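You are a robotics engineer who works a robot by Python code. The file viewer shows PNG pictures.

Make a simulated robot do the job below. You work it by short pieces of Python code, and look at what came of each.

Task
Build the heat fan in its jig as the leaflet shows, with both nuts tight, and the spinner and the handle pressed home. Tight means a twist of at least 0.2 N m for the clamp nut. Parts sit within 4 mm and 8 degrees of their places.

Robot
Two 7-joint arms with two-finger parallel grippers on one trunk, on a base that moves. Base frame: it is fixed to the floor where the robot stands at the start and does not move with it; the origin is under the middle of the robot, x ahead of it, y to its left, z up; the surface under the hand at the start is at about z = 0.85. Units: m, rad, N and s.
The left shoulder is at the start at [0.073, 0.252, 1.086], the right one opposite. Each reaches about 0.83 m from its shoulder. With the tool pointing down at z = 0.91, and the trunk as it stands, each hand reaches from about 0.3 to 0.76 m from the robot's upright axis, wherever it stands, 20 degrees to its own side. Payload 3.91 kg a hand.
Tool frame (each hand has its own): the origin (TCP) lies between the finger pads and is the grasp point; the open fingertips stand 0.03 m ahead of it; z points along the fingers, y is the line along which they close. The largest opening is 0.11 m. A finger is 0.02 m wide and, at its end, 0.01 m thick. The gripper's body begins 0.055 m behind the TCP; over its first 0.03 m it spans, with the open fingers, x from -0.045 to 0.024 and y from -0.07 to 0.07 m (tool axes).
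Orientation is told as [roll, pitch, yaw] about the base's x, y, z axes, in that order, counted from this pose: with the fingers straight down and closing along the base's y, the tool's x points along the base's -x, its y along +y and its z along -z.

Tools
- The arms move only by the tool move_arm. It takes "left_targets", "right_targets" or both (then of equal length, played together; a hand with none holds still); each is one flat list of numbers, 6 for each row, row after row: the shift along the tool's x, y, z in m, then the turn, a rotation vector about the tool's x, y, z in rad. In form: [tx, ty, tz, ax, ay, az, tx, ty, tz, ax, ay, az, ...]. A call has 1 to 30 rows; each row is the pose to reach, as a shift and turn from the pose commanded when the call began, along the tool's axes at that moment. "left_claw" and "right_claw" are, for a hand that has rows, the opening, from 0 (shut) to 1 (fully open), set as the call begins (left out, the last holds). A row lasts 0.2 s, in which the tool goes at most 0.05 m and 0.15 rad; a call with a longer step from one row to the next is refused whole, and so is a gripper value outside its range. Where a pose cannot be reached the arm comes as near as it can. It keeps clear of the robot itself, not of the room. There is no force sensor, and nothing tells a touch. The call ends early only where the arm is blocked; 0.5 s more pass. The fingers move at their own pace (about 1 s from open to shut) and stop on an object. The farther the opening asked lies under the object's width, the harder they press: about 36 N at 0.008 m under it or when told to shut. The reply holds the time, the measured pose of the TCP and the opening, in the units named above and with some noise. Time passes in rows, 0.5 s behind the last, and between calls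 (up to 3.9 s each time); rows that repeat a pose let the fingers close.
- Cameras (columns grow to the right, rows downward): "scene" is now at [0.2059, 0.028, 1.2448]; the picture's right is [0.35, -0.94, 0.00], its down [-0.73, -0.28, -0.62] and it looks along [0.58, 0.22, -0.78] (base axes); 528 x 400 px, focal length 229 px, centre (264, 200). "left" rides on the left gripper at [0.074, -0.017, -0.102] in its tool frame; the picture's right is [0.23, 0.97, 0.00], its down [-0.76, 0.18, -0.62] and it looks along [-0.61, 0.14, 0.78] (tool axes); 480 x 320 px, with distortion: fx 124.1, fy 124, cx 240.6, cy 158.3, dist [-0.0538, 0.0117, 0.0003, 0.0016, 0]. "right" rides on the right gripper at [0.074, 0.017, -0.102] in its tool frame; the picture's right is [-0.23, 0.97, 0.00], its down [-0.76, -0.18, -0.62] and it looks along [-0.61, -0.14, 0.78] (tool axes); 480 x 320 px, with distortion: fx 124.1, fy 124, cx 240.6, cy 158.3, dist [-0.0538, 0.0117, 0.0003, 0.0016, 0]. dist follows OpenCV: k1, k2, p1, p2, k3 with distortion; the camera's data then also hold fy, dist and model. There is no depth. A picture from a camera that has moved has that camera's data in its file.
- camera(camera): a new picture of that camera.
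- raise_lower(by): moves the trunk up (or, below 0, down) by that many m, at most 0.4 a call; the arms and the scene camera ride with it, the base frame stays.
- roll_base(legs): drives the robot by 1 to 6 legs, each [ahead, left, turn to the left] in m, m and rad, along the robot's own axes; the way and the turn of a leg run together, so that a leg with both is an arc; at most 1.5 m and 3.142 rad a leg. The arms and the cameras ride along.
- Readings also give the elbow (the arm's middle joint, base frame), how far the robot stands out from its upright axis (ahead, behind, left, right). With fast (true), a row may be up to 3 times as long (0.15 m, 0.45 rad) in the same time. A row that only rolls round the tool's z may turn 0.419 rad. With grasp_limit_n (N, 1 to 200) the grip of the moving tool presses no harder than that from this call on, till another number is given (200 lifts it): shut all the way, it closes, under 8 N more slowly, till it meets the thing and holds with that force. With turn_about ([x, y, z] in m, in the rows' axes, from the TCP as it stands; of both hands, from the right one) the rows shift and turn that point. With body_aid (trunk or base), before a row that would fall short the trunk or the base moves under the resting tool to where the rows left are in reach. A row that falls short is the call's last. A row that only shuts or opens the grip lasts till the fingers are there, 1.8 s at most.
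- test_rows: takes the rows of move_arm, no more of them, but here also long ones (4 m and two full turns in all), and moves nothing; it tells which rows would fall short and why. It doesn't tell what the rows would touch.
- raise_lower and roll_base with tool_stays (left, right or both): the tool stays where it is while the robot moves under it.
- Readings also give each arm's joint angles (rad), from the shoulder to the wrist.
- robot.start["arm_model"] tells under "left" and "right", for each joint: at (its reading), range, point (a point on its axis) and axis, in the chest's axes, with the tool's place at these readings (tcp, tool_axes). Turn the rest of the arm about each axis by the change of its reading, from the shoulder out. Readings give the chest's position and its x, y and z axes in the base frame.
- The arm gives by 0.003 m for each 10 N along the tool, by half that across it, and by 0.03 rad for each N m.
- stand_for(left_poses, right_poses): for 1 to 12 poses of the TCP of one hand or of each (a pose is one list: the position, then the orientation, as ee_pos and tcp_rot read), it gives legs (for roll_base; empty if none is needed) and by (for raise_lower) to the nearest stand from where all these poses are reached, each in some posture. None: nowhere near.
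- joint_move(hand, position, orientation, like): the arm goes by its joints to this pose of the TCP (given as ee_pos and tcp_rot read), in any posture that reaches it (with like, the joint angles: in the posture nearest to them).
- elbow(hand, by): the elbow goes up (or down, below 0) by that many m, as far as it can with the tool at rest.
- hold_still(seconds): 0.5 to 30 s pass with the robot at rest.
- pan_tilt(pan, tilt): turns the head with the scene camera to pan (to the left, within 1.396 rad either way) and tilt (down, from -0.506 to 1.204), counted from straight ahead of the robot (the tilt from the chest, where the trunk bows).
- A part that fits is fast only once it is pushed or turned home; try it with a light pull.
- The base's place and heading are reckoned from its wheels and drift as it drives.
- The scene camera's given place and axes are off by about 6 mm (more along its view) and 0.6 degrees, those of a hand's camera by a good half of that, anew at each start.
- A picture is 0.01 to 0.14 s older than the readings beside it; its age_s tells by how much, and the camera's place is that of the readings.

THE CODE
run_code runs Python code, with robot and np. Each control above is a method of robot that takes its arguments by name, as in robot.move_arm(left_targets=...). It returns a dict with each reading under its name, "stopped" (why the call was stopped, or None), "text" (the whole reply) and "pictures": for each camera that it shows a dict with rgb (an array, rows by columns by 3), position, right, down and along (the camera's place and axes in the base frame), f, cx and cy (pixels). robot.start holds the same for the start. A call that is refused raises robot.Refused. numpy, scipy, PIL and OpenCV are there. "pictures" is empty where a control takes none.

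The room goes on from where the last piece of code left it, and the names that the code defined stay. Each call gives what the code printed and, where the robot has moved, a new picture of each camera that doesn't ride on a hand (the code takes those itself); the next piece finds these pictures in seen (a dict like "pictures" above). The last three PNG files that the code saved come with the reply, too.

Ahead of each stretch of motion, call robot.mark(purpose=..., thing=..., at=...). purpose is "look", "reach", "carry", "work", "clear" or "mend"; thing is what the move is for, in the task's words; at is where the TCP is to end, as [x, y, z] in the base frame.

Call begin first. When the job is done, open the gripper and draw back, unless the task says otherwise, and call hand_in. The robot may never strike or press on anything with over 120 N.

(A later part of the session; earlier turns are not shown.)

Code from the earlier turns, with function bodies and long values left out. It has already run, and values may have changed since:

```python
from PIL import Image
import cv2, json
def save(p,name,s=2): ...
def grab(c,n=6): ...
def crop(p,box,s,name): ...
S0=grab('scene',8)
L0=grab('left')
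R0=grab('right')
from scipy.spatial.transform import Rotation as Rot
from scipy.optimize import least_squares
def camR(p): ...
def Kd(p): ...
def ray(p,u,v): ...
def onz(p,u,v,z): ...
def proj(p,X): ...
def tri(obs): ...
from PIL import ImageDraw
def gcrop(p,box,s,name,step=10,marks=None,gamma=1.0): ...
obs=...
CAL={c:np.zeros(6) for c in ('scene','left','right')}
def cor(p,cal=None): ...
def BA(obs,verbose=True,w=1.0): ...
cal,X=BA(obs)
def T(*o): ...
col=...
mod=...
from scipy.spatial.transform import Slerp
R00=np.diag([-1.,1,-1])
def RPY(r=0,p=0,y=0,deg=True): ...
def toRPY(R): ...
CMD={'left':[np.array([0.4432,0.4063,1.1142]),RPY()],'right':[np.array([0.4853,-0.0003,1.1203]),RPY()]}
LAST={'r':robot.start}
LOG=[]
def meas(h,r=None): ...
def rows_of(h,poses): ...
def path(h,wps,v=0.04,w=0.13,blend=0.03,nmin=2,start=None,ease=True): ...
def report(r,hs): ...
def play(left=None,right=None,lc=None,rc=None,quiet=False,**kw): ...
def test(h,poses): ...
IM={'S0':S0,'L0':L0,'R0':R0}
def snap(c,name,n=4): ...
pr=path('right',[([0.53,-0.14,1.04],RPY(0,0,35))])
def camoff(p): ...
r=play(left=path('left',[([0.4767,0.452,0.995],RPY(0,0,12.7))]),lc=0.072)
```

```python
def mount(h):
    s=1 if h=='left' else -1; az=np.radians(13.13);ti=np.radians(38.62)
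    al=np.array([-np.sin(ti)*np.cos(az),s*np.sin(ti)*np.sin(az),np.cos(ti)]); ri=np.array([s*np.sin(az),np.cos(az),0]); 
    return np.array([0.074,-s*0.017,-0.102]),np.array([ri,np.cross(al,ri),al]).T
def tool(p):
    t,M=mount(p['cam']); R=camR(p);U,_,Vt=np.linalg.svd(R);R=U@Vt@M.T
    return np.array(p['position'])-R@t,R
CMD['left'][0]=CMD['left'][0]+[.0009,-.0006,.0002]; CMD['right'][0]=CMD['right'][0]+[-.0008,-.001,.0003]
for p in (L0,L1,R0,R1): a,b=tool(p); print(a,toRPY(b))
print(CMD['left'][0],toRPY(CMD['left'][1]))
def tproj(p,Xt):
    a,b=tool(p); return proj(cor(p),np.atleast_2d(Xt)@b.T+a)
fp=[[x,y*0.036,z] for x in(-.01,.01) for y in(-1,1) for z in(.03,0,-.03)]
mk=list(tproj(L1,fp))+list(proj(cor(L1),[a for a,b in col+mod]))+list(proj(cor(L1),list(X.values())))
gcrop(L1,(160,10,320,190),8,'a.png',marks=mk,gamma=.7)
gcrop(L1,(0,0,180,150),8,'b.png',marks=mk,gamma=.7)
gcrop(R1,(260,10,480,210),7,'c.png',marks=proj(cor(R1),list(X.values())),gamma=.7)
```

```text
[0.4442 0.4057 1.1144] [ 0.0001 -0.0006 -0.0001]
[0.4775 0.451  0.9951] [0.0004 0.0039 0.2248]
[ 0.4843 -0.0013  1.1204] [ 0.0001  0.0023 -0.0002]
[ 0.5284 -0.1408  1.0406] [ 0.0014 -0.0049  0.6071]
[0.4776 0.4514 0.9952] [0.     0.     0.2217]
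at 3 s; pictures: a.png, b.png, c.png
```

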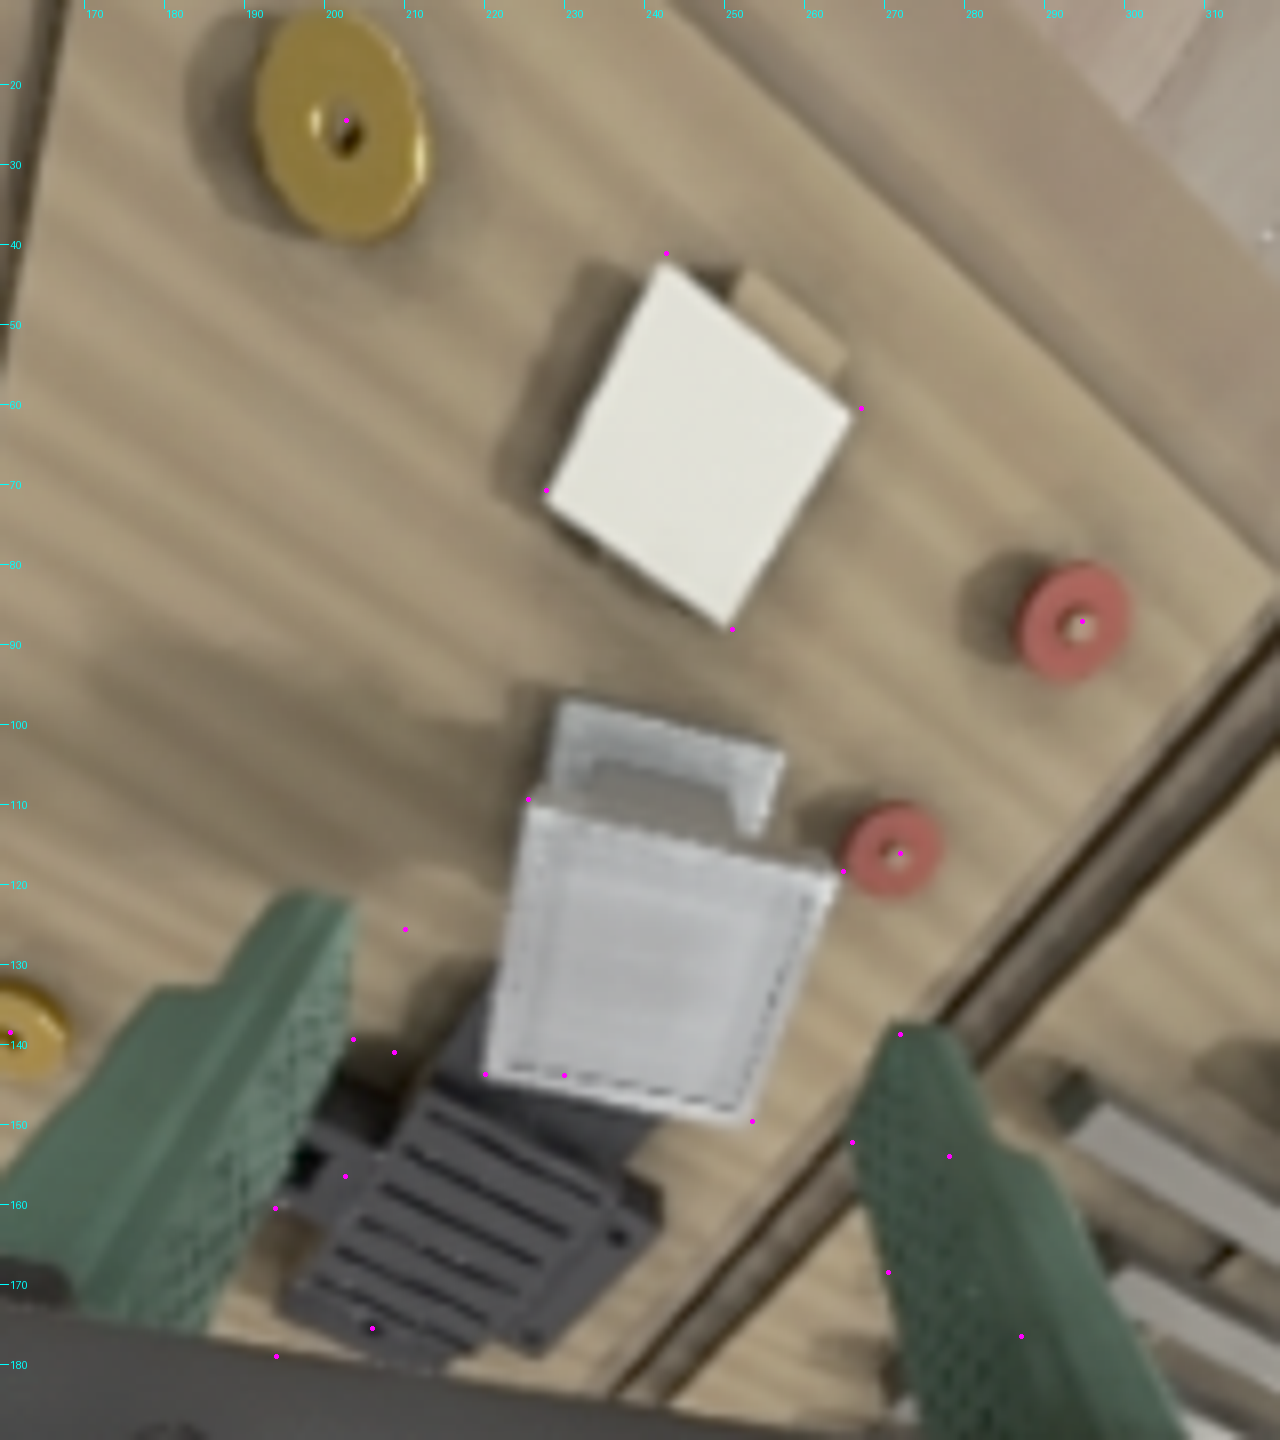

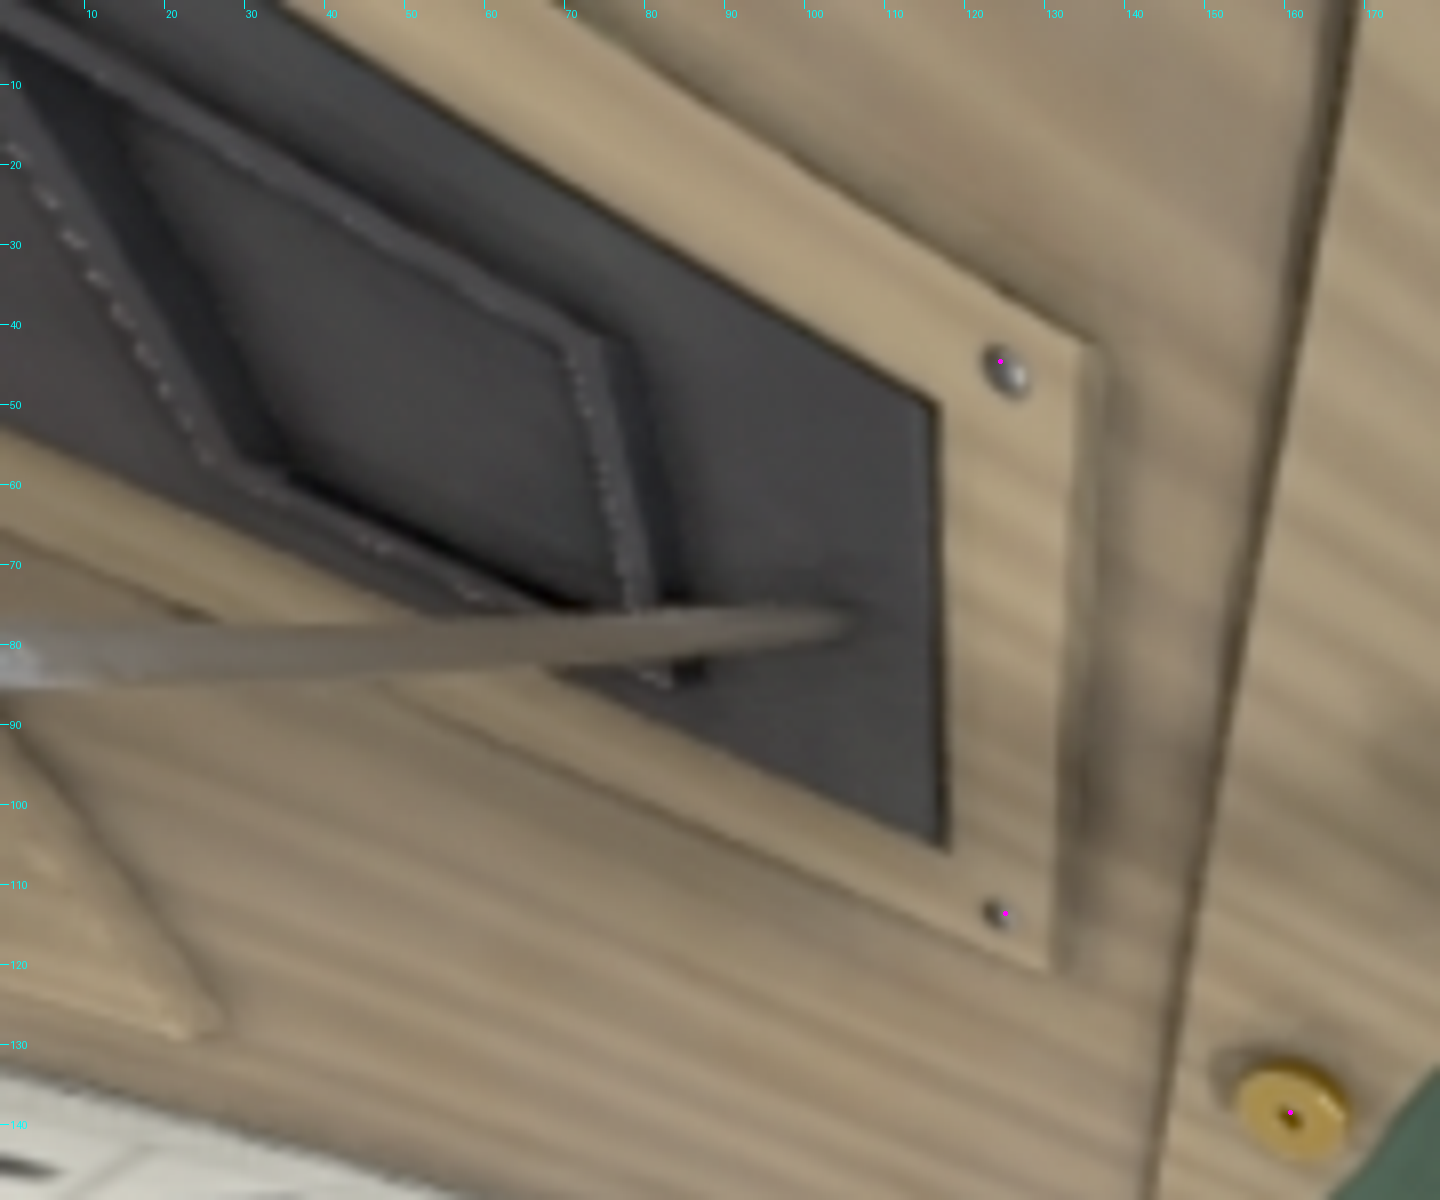

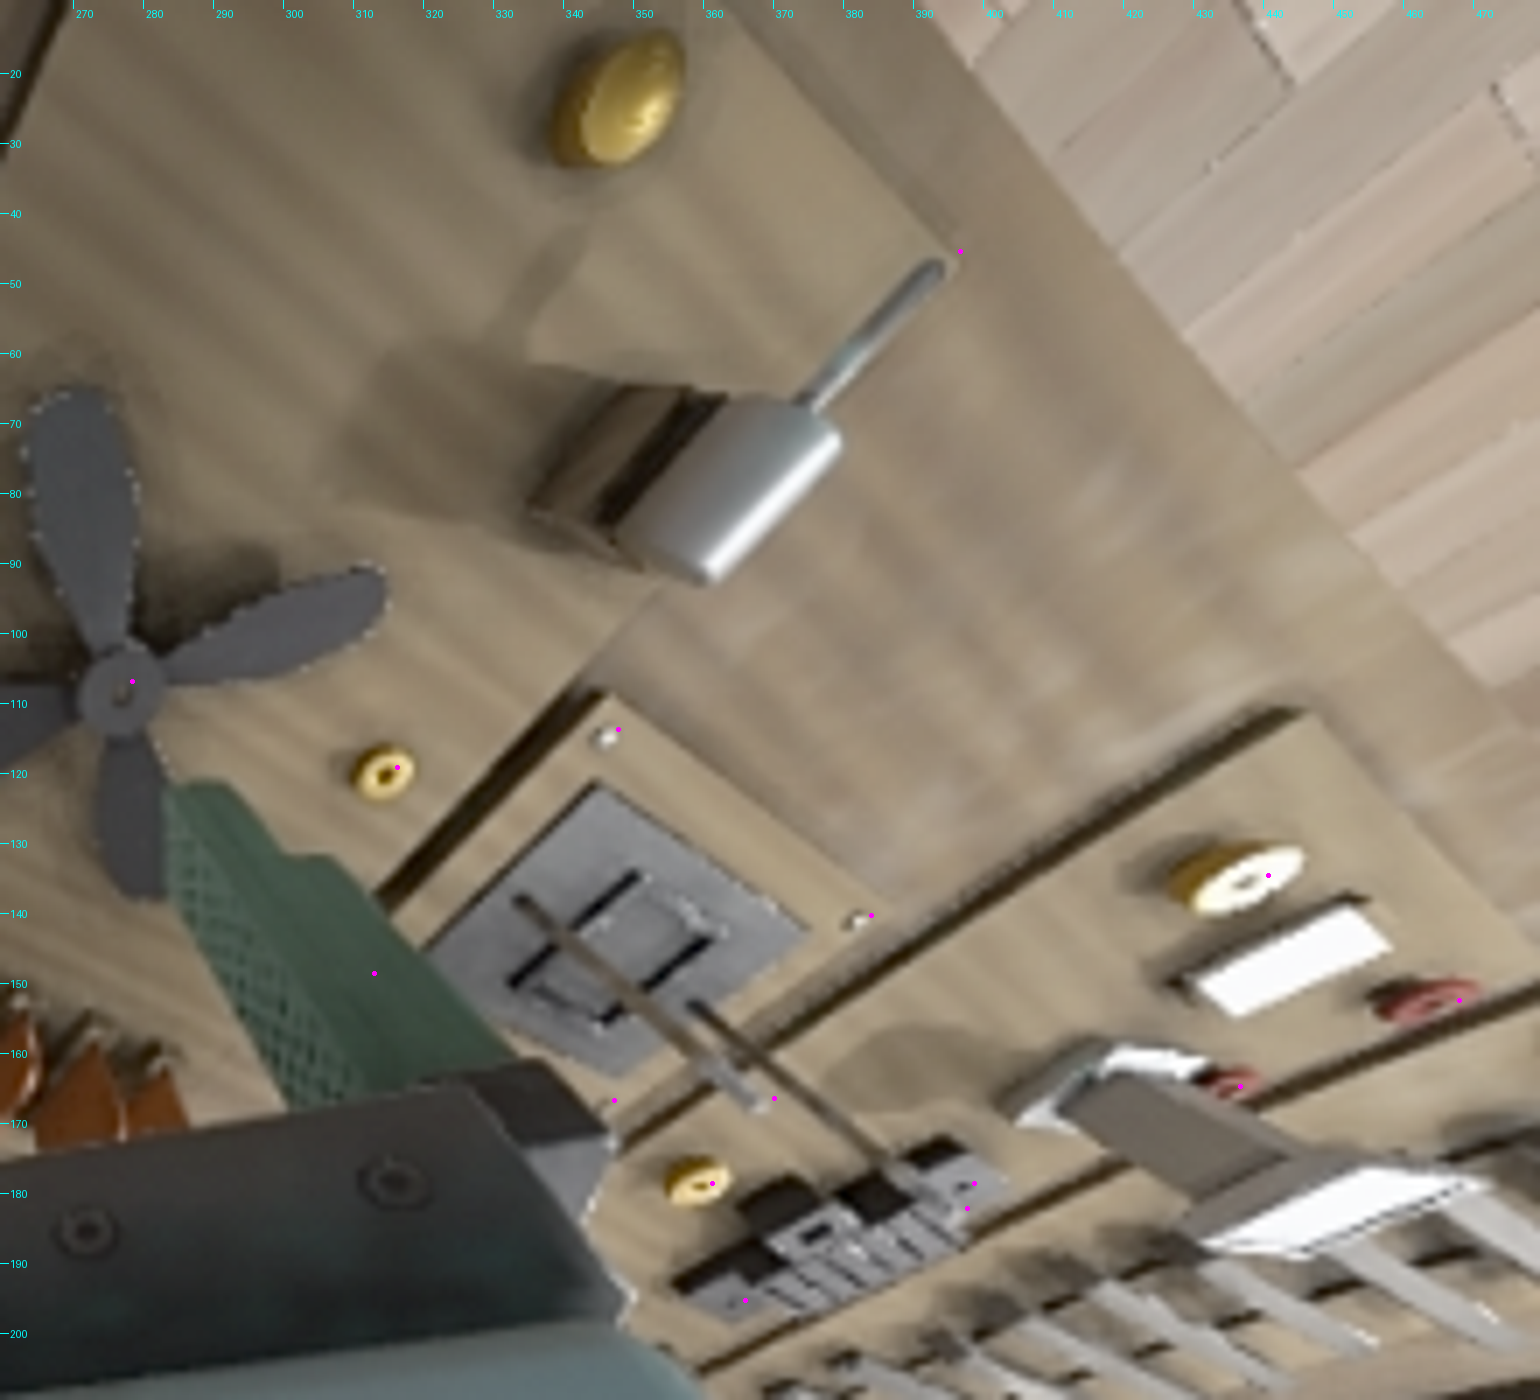

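```python
def add(p,**k):
    for n,(u,v) in k.items(): obs.setdefault(n,[]).append((p,u,v))
add(S0,c1=(122.5,146.9),c2=(99.8,145.6),c3=(112.5,131.5),c4=(133.4,132.6),m1=(119.1,195.5),m2=(104.9,189.2),m3=(120.1,176.6),m4=(132.9,182.6))
add(L0,c1=(246.6,114.5),c2=(268.9,114.8),c3=(266.1,134.4),c4=(245.9,134.6),m1=(248.4,73.5),m2=(264.6,79.8),m3=(257.9,97.5),m4=(242.2,91.5))
add(L1,nut1=(202.7,25.5),m1=(242.4,41.6),m2=(266.4,61.3),m3=(250,88),m4=(227.4,71.8),red1=(294.5,88),red2=(271.5,116.5),c1=(225.5,109.8),c2=(265.1,119.3),c3=(253,150.8),c4=(219.8,144.3),hole2=(205.9,175.5),FL=(125.1,45.9),BL=(124.5,113.8),nut2=(160.8,139.1))
add(R1,hub=(276.9,108.5),collar=(314.6,120.2),FR=(345.9,114.8),FL=(381.9,140.9),nut1=(437.4,135.4),nut2=(359.4,178.9),rodR=(368.1,167.2),hole1=(397.2,178.9),tipshaft=(393.2,47.4))
cal,X=BA(obs); CAL.update(cal)
print(tproj(L1,[[x,y*0.036,.03] for x in(.01,-.01) for y in(-1,1)]))
print(tproj(L0,[[x,y*0.0551,.03] for x in(.01,-.01) for y in(-1,1)]))
print(tproj(R0,[[x,y*0.0551,.03] for x in(.01,-.01) for y in(-1,1)]))
fp=lambda o:[[x,y*o/2,z] for x in(-.01,.01) for y in(-1,1) for z in np.arange(.03,-.04,-.01)]
gcrop(L1,(160,105,310,200),10,'a.png',marks=tproj(L1,fp(.072)),gamma=.6)
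gcrop(R1,(160,105,330,200),9,'b.png',marks=tproj(R1,fp(.11)),gamma=.6)
gcrop(S2,(40,70,140,165),13,'c.png',marks=proj(cor(S2),np.array(fp(.072))@tool(L1)[1].T+tool(L1)[0]),gamma=.6)
```

```text
scene [ 0.0015 -0.001   0.0063  0.0022  0.0072  0.0021]
left [ 0.0024  0.0004  0.0074  0.0004  0.0039 -0.0028]
right [ 0.0036  0.0018 -0.0038 -0.0045  0.0082 -0.0007]
FL [0.4648 0.2652 0.8632] [array([ 0.1, -0.1]), array([0.3, 0.1]), array([-0.1, -0. ]), array([-0.1, -0.1]), array([0. , 0.1])]
FR [0.4525 0.104  0.863 ] [array([ 0.1, -0.1]), array([ 0.1, -0.1]), array([0. , 0.2]), array([ 0.1, -0.1])]
BR [0.5628 0.0953 0.8646] [array([ 0.1, -0.2]), array([ 0.1, -0.1]), array([-0.1, -0.2])]
BL [0.5762 0.2566 0.8626] [array([0., 0.]), array([ 0. , -0.1]), array([-0. ,  0.1])]
rodL [0.5188 0.2365 0.9784] [array([ 0.1, -0. ]), array([0. , 0.2]), array([-0. , -0.3])]
rodR [0.5101 0.1251 0.9793] [array([-0.1,  0.2]), array([-0.1, -0.1]), array([0.2, 0.2]), array([-0.1, -0.1])]
nut1 [0.3989 0.3633 0.876 ] [array([-0.1,  0.2]), array([-0.1,  0.2]), array([-0.1,  0.1]), array([ 0.1, -0.1])]
nut2 [0.5922 0.3322 0.8765] [array([ 0.1, -0. ]), array([ 0.1, -0.1]), array([-0.2,  0.2]), array([ 0., -0.]), array([ 0.3, -0. ])]
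collar [0.492  0.0381 0.8698] [array([-0. ,  0.1]), array([-0.1,  0.1]), array([0.1, 0.1]), array([ 0. , -0.1])]
hub [ 0.5003 -0.0652  0.8848] [array([-0.1, -0.2]), array([0.1, 0.1]), array([-0. , -0.3])]
sl1 [0.7085 0.4739 0.9503] [array([-0.1, -0.1]), array([-0.1, -0.1])]
sl2 [0.7071 0.4234 0.9488] [array([-0.1, -0.1]), array([-0.1, -0.1])]
hole1 [0.5422 0.4623 0.877 ] [array([-0.3, -0.2]), array([-0.1, -0.4]), array([-0.1,  0.2]), array([-0.1, -0. ])]
hole2 [0.6514 0.4446 0.8789] [array([0.3, 0.6]), array([-0.1, -0.1]), array([0.4, 0.3]), array([-0. ,  0.2])]
red1 [0.4033 0.5127 0.8735] [array([ 0.1, -0.1]), array([ 0.2, -0. ]), array([-0.1, -0.1])]
red2 [0.4582 0.5071 0.8727] [array([-0.,  0.]), array([-0.1, -0. ]), array([0.1, 0. ])]
tipshaft [0.3504 0.0439 0.9029] [array([-0.1,  0. ]), array([-0.3, -0.1]), array([0. , 0.2])]
c1 [0.4612 0.4265 0.9429] [array([-0.2,  0.2]), array([ 0., -0.]), array([-0.2,  0.2])]
c2 [0.4506 0.4751 0.9414] [array([ 0.1, -0.1]), array([ 0.4, -0.1]), array([-0.2, -0. ])]
c3 [0.4977 0.4851 0.9425] [array([ 0.1, -0.2]), array([0. , 0.2]), array([ 0.1, -0.3])]
c4 [0.508  0.4373 0.9442] [array([ 0., -0.]), array([-0., -0.]), array([ 0., -0.])]
m1 [0.3909 0.4143 0.8737] [array([-0.2,  0.1]), array([-0.1, -0. ]), array([-0.1,  0.1])]
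m2 [0.3945 0.4546 0.8737] [array([0., 0.]), array([-0.2,  0.2]), array([ 0.2, -0. ])]
m3 [0.4351 0.4505 0.8743] [array([-0.1,  0. ]), array([-0.5, -0.1]), array([0.2, 0.1])]
m4 [0.4304 0.4101 0.8756] [array([ 0.3, -0.2]), array([ 0.1, -0.1]), array([ 0.1, -0.1])]
[[207.2071 123.3064]
 [270.3228 136.9722]
 [205.9631 139.1815]
 [264.3296 150.7901]]
[[189.1513 119.5375]
 [285.4615 140.3664]
 [189.3744 135.9353]
 [278.4682 153.6468]]
[[192.8054 139.7951]
 [281.6503 120.8751]
 [199.4004 152.2233]
 [282.0373 135.9906]]
at 3 s; pictures: a.png, b.png, c.png
```

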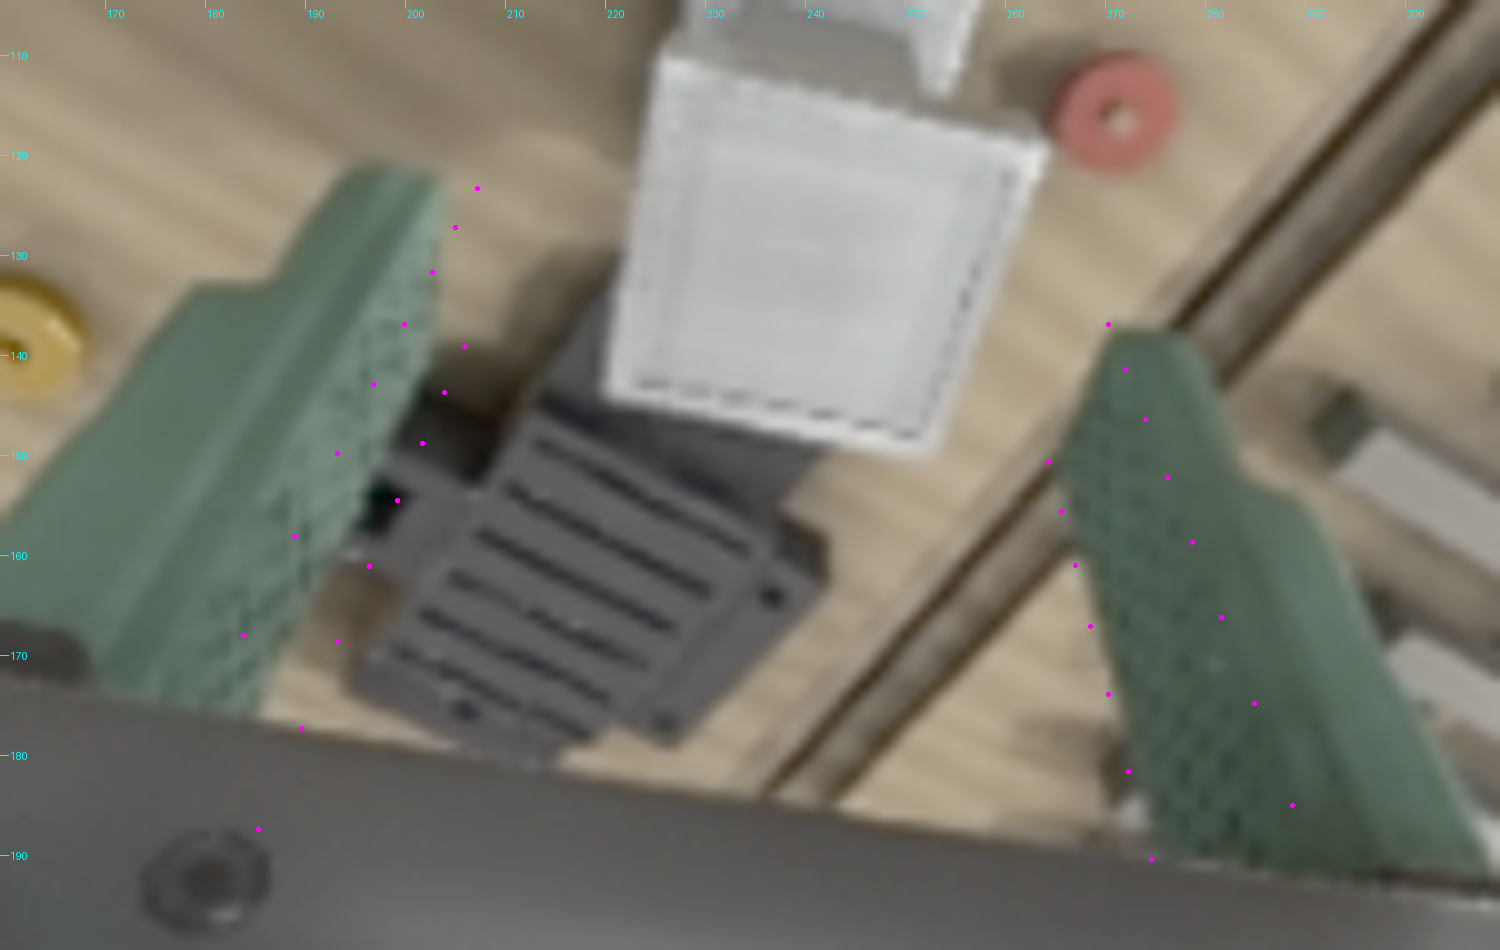

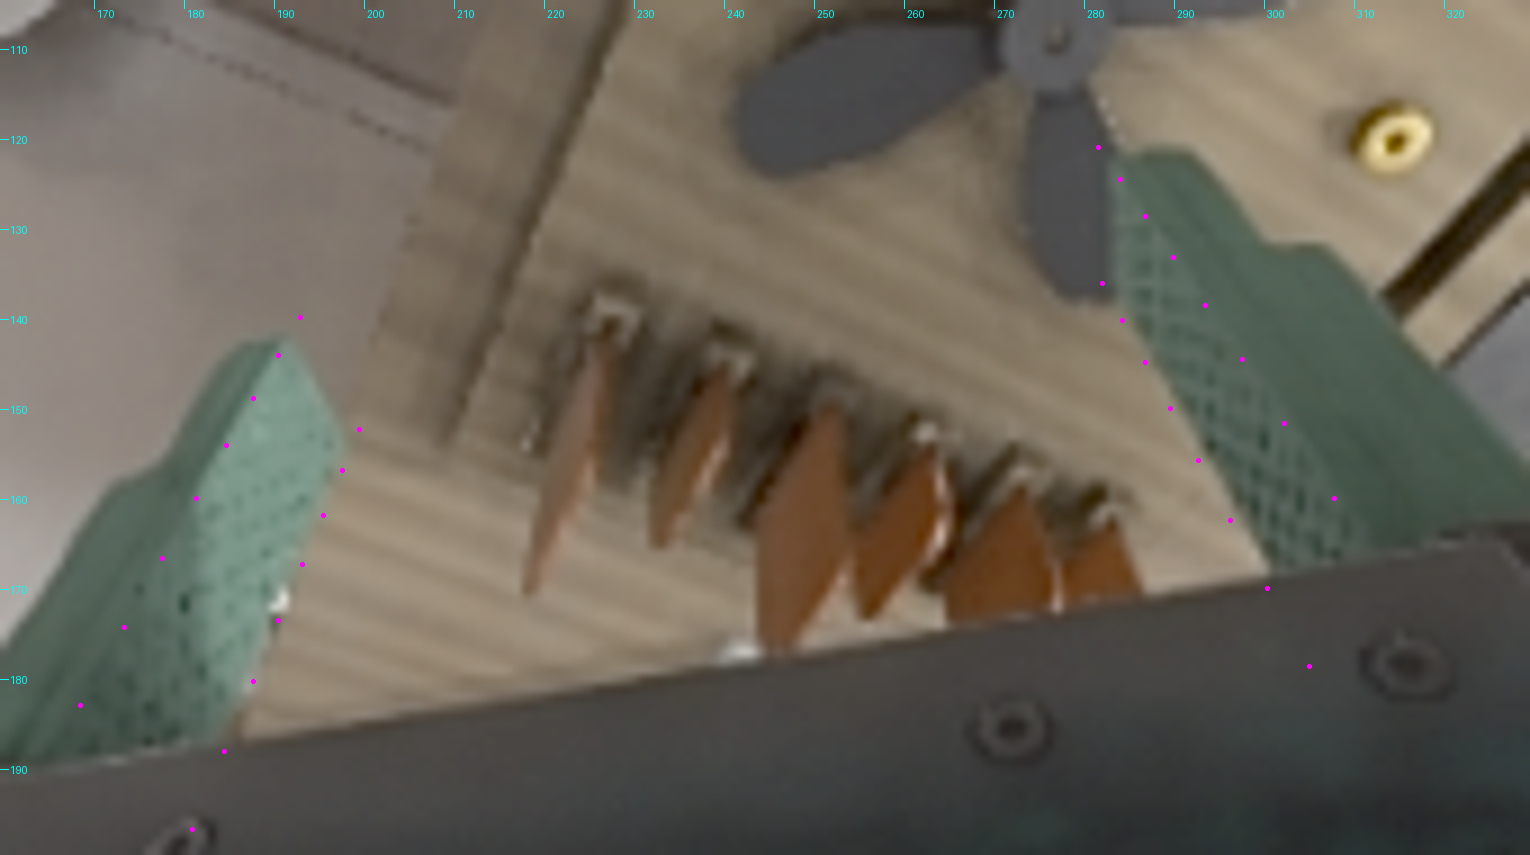

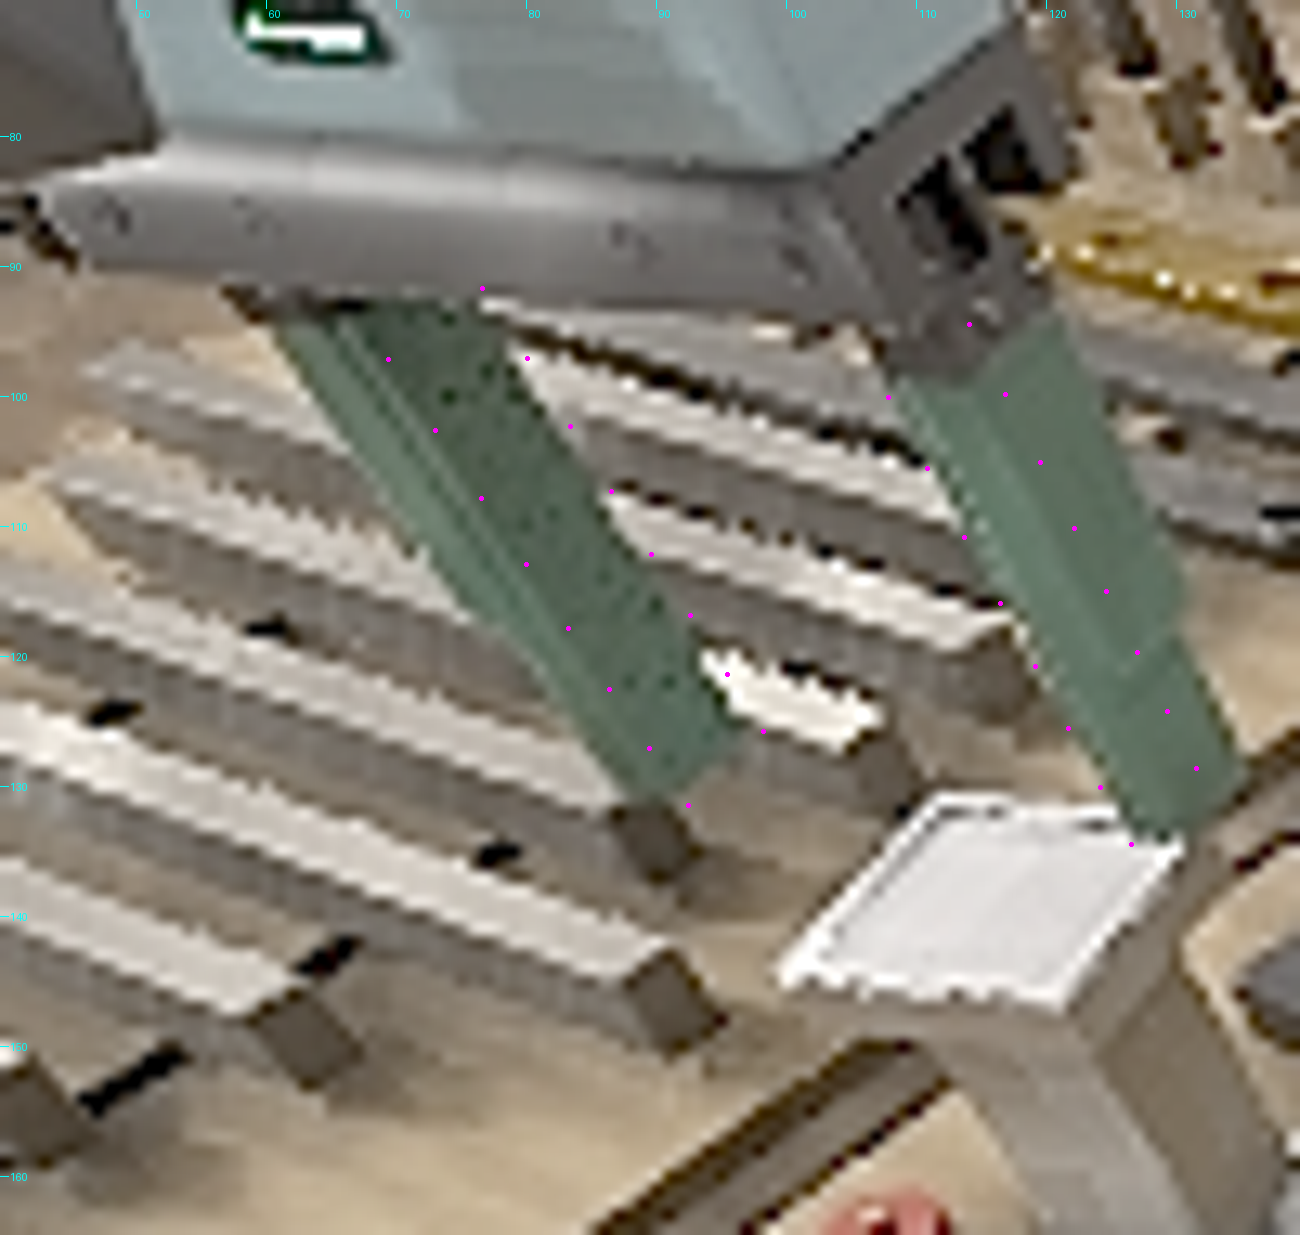

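```python
def tiles(items,name,half=10,s=16,cols=4,gamma=.6):
    n=len(items);W=(2*half+1)*s; im=Image.new('RGB',(W*min(cols,n),W*((n+cols-1)//cols)))
    for i,it in enumerate(items):
        p,u,v=it[:3]; a=(255*(p['rgb']/255.)**gamma).astype(np.uint8)
        M=np.array([[1/s,0,u-(W/2-.5)/s],[0,1/s,v-(W/2-.5)/s]])
        t=Image.fromarray(cv2.warpAffine(a,M,(W,W),flags=cv2.INTER_CUBIC|cv2.WARP_INVERSE_MAP)); d=ImageDraw.Draw(t); c=W/2-.5
        for k in range(-half,half+1):
            if k: 
                d.point([(c+k*s,c),(c,c+k*s),(c+k*s+1,c),(c,c+k*s+1)],fill=(0,255,255))
        d.ellipse([c-2,c-2,c+2,c+2],fill=(255,0,255)); d.text((3,3),'%s %.1f %.1f'%(it[3] if len(it)>3 else '',u,v),fill=(255,255,0)); d.rectangle([0,0,W-1,W-1],outline=(0,0,0))
        im.paste(t,(W*(i%cols),W*(i//cols)))
    im.save(name)
scrL=[(124.2,183.7),(180.4,192.5),(298.5,208.2),(336.7,212.3)]; scrR=[(148.5,202.5),(179.3,198.5),(271.9,185.3),(316.1,178.4)]
tiles([(L0,*a) for a in scrL]+[(R0,*a) for a in scrR]+[(L0,185.9,118.8),(L0,186.4,134.5),(L0,286.9,140.6),(L0,279.8,153.1),(R0,191.2,141.7),(R0,197.9,153.9),(R0,283.1,121.7),(R0,283.3,137.3)],'a.png',gamma=.5)
```

```text
at 3 s; pictures: a.png
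```

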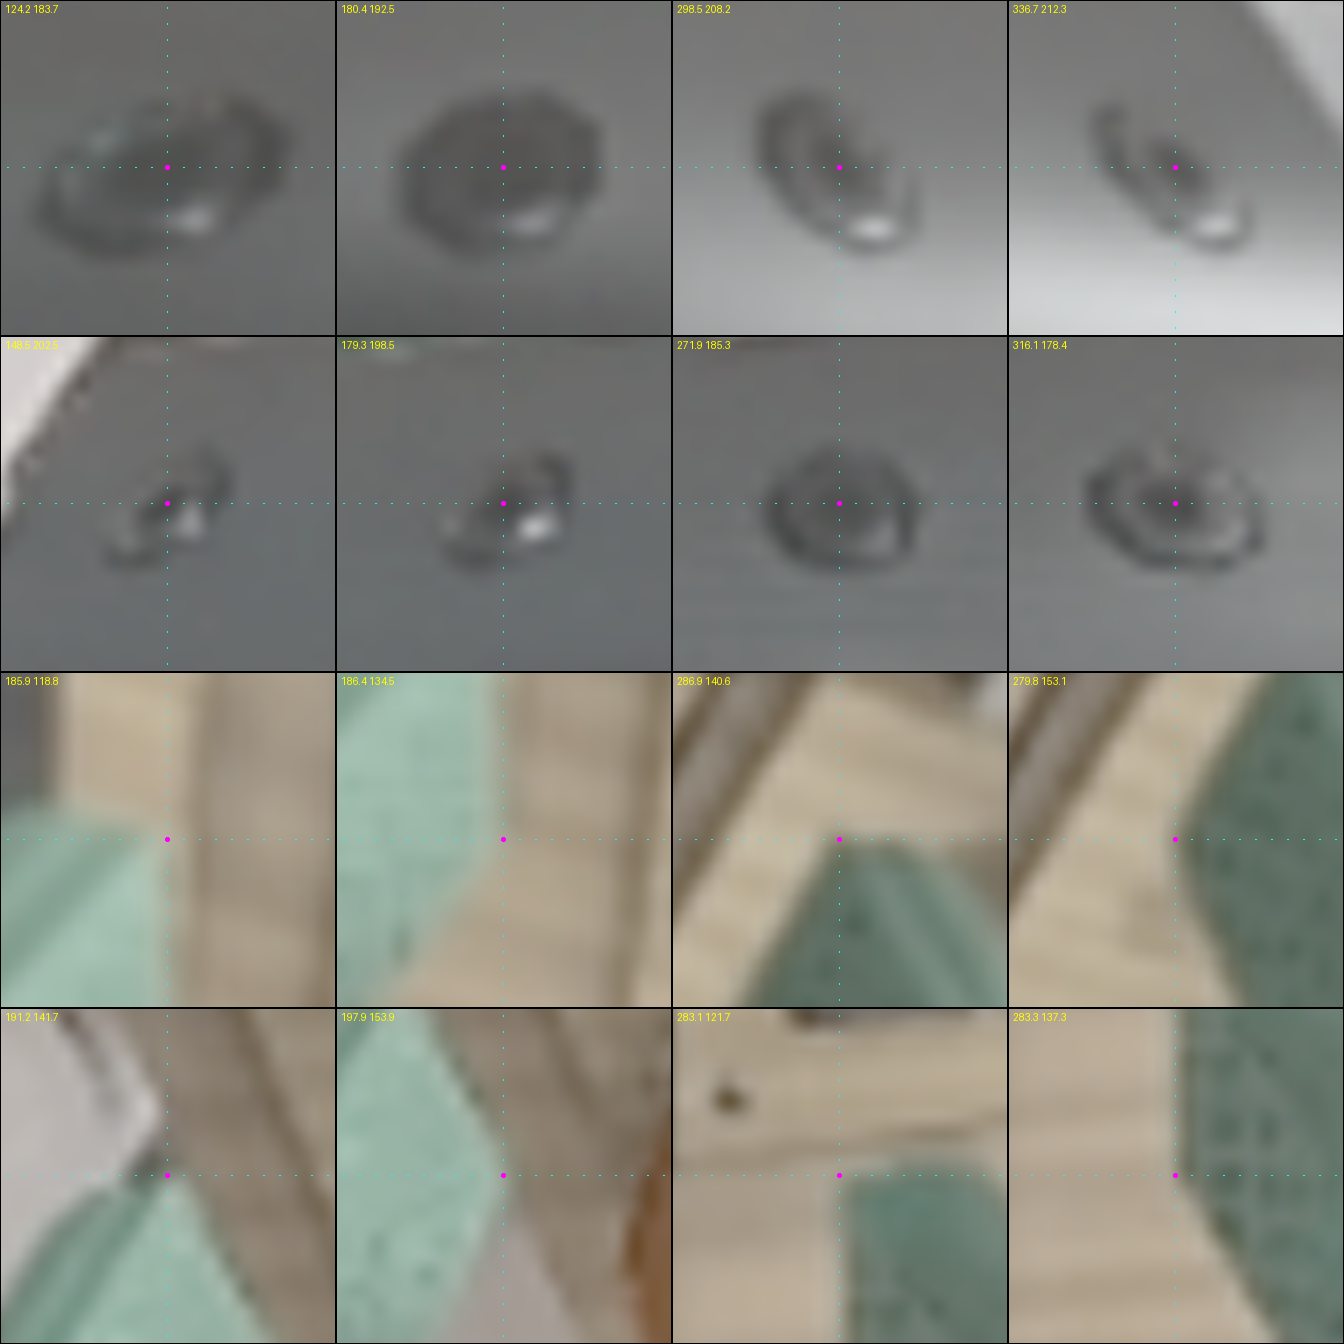

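```python
from scipy.sparse import lil_matrix
def fproj(p,Rc,pc,X):
    c=(X-pc)@Rc; x=c[:,0]/c[:,2]; y=c[:,1]/c[:,2]
    if 'dist' in p:
        k1,k2,p1,p2,k3=p['dist']; r2=x*x+y*y; g=1+k1*r2+k2*r2*r2
        x,y=x*g+2*p1*x*y+p2*(r2+2*x*x),y*g+p1*(r2+2*y*y)+2*p2*x*y
    return np.c_[p['f']*x+p['cx'],p.get('fy',p['f'])*y+p['cy']]
def orth(R): U,_,Vt=np.linalg.svd(R); return U@Vt
TOB=[] # (cam, kind, sign, opening, u, v)
for c,s in (('left',[(124.0,184.2),(180.3,192.8),(298.5,208.4),(336.5,212.5)]),('right',[(148.4,202.9),(179.4,199.0),(272,185.7),(316.1,178.7)])):
    for (k,sg),(u,v) in zip((('s1',-1),('s2',-1),('s2',1),('s1',1)),s): TOB.append((c,k,sg,0,u,v))
for c,o,s in (('left',.1102,[(185.6,118.6),(186.4,135),(286.7,140.4),(279.8,153.3)]),('left',.0719,[(204,122.5),(203.3,138.2),(270.3,137.5),(265.1,150.7)]),('right',.1101,[(191.4,141.3),(198.4,153.9),(283.4,121.6),(283.3,137.3)])):
    for (k,sg),(u,v) in zip((('n',-1),('f',-1),('n',1),('f',1)),s): TOB.append((c,k,sg,o,u,v))
G0=np.array([.022,-.065,.052,.032,.0095,.0,.029,0.]) # xs zs y1 y2 halfw delta ztip xoff
GS=np.array([.02,.02,.02,.02,.002,.001,.0015,.0002])
def gpt(g,k,sg,o):
    return {'s1':[g[0],sg*g[2],g[1]],'s2':[g[0],sg*g[3],g[1]],'n':[g[7]+g[4],sg*(o/2+g[5]),g[6]],'f':[g[7]-g[4],sg*(o/2+g[5]),g[6]]}[k]
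CAMS=['scene','left','right']; EXTRA=[]
def BA2(verbose=True,show=None,sp=0.0002,sr=0.0005):
    names=[k for k in obs if len(obs[k])>=2]; idx={k:i for i,k in enumerate(names)}
    X0=np.array([tri([(cor(p),u,v) for p,u,v in obs[k]])[0] for k in names])
    ims={}
    for k in names:
        for p,u,v in obs[k]: ims.setdefault(id(p),[p,[],[],orth(camR(p))]); ims[id(p)][1].append(idx[k]); ims[id(p)][2].append([u,v])
    ims=list(ims.values()); ni=len(ims)
    sig={'scene':np.array([.004,.004,.008,.007,.007,.007]),'left':np.array([.0025,.0025,.005,.004,.004,.004])};sig['right']=sig['left']
    ref={'left':L0,'right':R0}; o1=26+6*ni
    def f(x,det=False):
        cal={c:x[6*i:6*i+6] for i,c in enumerate(CAMS)}; g=x[18:26]; Xs=x[o1:].reshape(-1,3); r=[]; D={}
        for j,(p,ii,uv,R) in enumerate(ims):
            e=x[26+6*j:32+6*j]; c=cal[p['cam']]+e
            d=fproj(p,R@Rot.from_rotvec(c[3:]).as_matrix(),np.array(p['position'])+R@c[:3],Xs[ii])-uv
            r.append(d.ravel()/.25); r.append(e/np.r_[[sp]*3,[sr]*3])
            if det:
                for i,dd in zip(ii,d): D.setdefault(names[i],[]).append(np.round(dd,1))
        for c in ('left','right'):
            t,M=mount(c); o=[a for a in TOB if a[0]==c]
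            d=fproj(ref[c],M@Rot.from_rotvec(cal[c][3:]).as_matrix(),t+M@cal[c][:3],np.array([gpt(g,*a[1:4]) for a in o]))-[a[4:] for a in o]
            r.append(d.ravel()/.3)
            if det: D['tool'+c]=np.round(d.ravel(),1)
        for c in CAMS: r.append(cal[c]/sig[c])
        r.append((g-G0)/GS)
        for fn in EXTRA: r.append(np.atleast_1d(fn(dict(zip(names,Xs)))))
        return D if det else np.concatenate(r)
    s=least_squares(f,np.r_[CAL['scene'],CAL['left'],CAL['right'],G0,np.zeros(6*ni),X0.ravel()],x_scale=1e-3,loss='soft_l1',f_scale=2,max_nfev=25)
    cal={c:s.x[6*i:6*i+6] for i,c in enumerate(CAMS)}; Xd=dict(zip(names,s.x[o1:].reshape(-1,3))); D=f(s.x,True)
    sd=np.sqrt(np.diag(np.linalg.inv(s.jac.T@s.jac)))
    if verbose:
        for i,c in enumerate(CAMS): print(c,cal[c],'sd',sd[6*i:6*i+6])
        print('g',s.x[18:26],'cost',s.cost,len(s.fun)); print(D['toolleft'],D['toolright'])
        for k in names:
            if show is None or k in show: print(k,Xd[k],np.round(sd[o1+3*idx[k]:o1+3*idx[k]+3]*1e3,1),' '.join('(%.1f %.1f)'%tuple(a) for a in D[k]))
    return cal,Xd
cal,X=BA2(); CAL.update(cal)
Q=np.array([X['c%d'%i] for i in (1,2,3,4)]); e=np.roll(Q,-1,0)-Q; print(Q.mean(0),np.linalg.norm(e,axis=1),np.degrees(np.arctan2(e[:,1],e[:,0])))
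```

```text
scene [-0.0001 -0.      0.0069  0.0023  0.0091  0.0048] sd [0.0012 0.0013 0.0016 0.0024 0.0023 0.0014]
left [ 0.0038  0.0013  0.0097  0.0025  0.0016 -0.0006] sd [0.0002 0.0008 0.0014 0.0019 0.0013 0.001 ]
right [ 0.0039  0.0009 -0.0033 -0.0035  0.0061  0.002 ] sd [0.0003 0.0008 0.0015 0.0018 0.0012 0.001 ]
g [ 0.0234 -0.0662  0.0465  0.0255  0.0098  0.0013  0.029   0.    ] cost 50.085398468377946 262
[ 0.2 -0.1 -0.  -0.1 -0.1 -0.1  0.2  0.2 -0.   0.2 -0.3  0.2 -0.2 -0.1 -0.3  0.3  0.1  0.1 -0.1  0.3  0.7 -0.6 -0.1 -0. ] [-0.   0.1 -0.  -0.1  0.1  0.   0.   0.1  0.2  0.2 -0.2 -0.3 -0.3  0.2  0.1 -0.6]
FL [0.4654 0.2664 0.8613] [0.6 0.4 1.7] (0.1 -0.1) (0.3 0.1) (-0.1 -0.0) (-0.0 -0.1) (0.0 0.1)
FR [0.4525 0.1048 0.8611] [0.7 0.5 1.7] (0.1 -0.1) (0.1 -0.2) (0.1 0.2) (0.0 -0.1)
BR [0.5632 0.0957 0.8625] [0.9 0.5 1.9] (0.1 -0.2) (0.1 -0.1) (-0.0 -0.1)
BL [0.5771 0.2574 0.8606] [0.8 0.5 1.8] (0.0 0.0) (0.0 -0.1) (-0.0 0.1)
rodL [0.5196 0.2375 0.9765] [0.7 0.4 1.7] (0.1 0.0) (0.0 0.2) (-0.0 -0.2)
rodR [0.5105 0.1259 0.9775] [0.7 0.4 1.6] (-0.1 0.1) (-0.2 -0.1) (0.3 0.2) (-0.2 -0.1)
nut1 [0.3997 0.3649 0.8742] [0.6 0.4 1.7] (-0.1 0.2) (-0.0 0.1) (-0.1 0.1) (0.1 -0.1)
nut2 [0.5933 0.3331 0.8745] [0.8 0.5 1.8] (0.1 0.0) (0.1 -0.0) (-0.1 0.2) (0.0 -0.0) (0.3 -0.0)
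collar [0.4919 0.0386 0.8677] [0.7 0.5 1.7] (-0.1 0.1) (-0.1 0.1) (0.1 0.2) (-0.0 -0.1)
hub [ 0.4998 -0.0651  0.883 ] [0.7 0.5 1.8] (-0.0 -0.1) (0.1 0.1) (-0.0 -0.3)
sl1 [0.7108 0.4751 0.9484] [2.7 3.  2.6] (-0.1 -0.1) (-0.1 -0.1)
sl2 [0.7092 0.4244 0.9469] [2.8 2.8 2.7] (-0.1 -0.1) (-0.1 -0.1)
hole1 [0.5436 0.4636 0.8751] [0.8 0.9 1.9] (-0.3 -0.2) (-0.1 -0.3) (-0.1 0.1) (-0.0 0.0)
hole2 [0.6529 0.4456 0.8766] [1.1 0.7 1.9] (0.3 0.8) (-0.0 -0.0) (0.4 0.2) (-0.0 0.2)
red1 [0.4046 0.5146 0.8717] [0.7 0.8 2. ] (0.1 -0.1) (0.3 -0.0) (-0.1 -0.1)
red2 [0.4595 0.5087 0.871 ] [0.8 0.8 2.1] (-0.0 0.0) (-0.1 -0.0) (0.0 0.0)
tipshaft [0.35   0.0448 0.9013] [0.7 0.5 1.6] (-0.1 0.0) (-0.2 -0.1) (0.0 0.2)
c1 [0.4625 0.4282 0.9411] [0.7 0.4 1.8] (-0.2 0.2) (0.1 -0.0) (-0.2 0.1)
c2 [0.4519 0.4769 0.9396] [0.7 0.6 1.9] (0.1 -0.1) (0.5 -0.1) (-0.2 -0.0)
c3 [0.499  0.4866 0.9408] [0.9 0.7 1.9] (0.1 -0.2) (0.1 0.2) (0.1 -0.3)
c4 [0.5094 0.4388 0.9424] [0.8 0.4 1.8] (0.0 -0.0) (0.1 0.0) (-0.0 -0.0)
m1 [0.3918 0.4161 0.8718] [0.6 0.4 1.8] (-0.2 0.1) (-0.1 -0.1) (-0.1 0.1)
m2 [0.3956 0.4564 0.8718] [0.6 0.5 1.9] (0.0 0.0) (-0.2 0.1) (0.1 -0.0)
m3 [0.4362 0.4521 0.8725] [0.7 0.5 1.9] (-0.1 0.0) (-0.4 -0.1) (0.1 0.1)
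m4 [0.4314 0.4118 0.8737] [0.7 0.4 1.9] (0.3 -0.2) (0.2 -0.1) (0.1 -0.1)
[0.4807 0.4576 0.941 ] [0.0499 0.0481 0.0489 0.0481] [ 102.2222   11.5663  -77.7811 -167.2072]
at 3 s; pictures: none, as the robot has not moved
```

```python
def hold(h,n=1): return [tuple(CMD[h])]*n
robot.mark(purpose='reach',thing='column',at=[0.4807,0.4576,0.95])
r=play(left=path('left',[([0.4807,0.4576,0.975],RPY(0,0,12.3)),([0.4807,0.4576,0.950],None)],v=0.025))
snap('left','L2')
r=play(left=hold('left'),lc=0.0)
snap('left','L3');snap('scene','S3')
for p in (L2,L3): a,b=tool(p); print(a,toRPY(b))
mk=proj(cor(L2),list(X.values()))
gcrop(L2,(140,0,340,200),7,'a.png',marks=mk,gamma=.7)
gcrop(L3,(140,0,340,200),7,'b.png',marks=mk,gamma=.7)
```

```text
left pos [0.4782 0.457  0.9489] err mm [-2.5 -0.6 -1.1] rot err [ 0.003 -0.    -0.001] open 0.0719 q [-0.054, 2.059, 0.44, 1.747, 1.941, -1.309, 0.586]
t 4.6 stopped None chest [0.0554, -0.0001, 1.0948] base [0.0029, -0.0006, -0.0]
left pos [0.4781 0.4572 0.9489] err mm [-2.6 -0.4 -1.1] rot err [-0.001  0.002 -0.001] open 0.0479 q [-0.054, 2.059, 0.44, 1.747, 1.941, -1.311, 0.586]
t 5.8 stopped None chest [0.0554, -0.0001, 1.0948] base [0.0029, -0.0006, -0.0]
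[0.479  0.4576 0.9492] [-0.0001  0.0031  0.2133]
[0.479  0.4578 0.9492] [-0.0011  0.0031  0.2134]
at 6 s; pictures: scene, a.png, b.png
```

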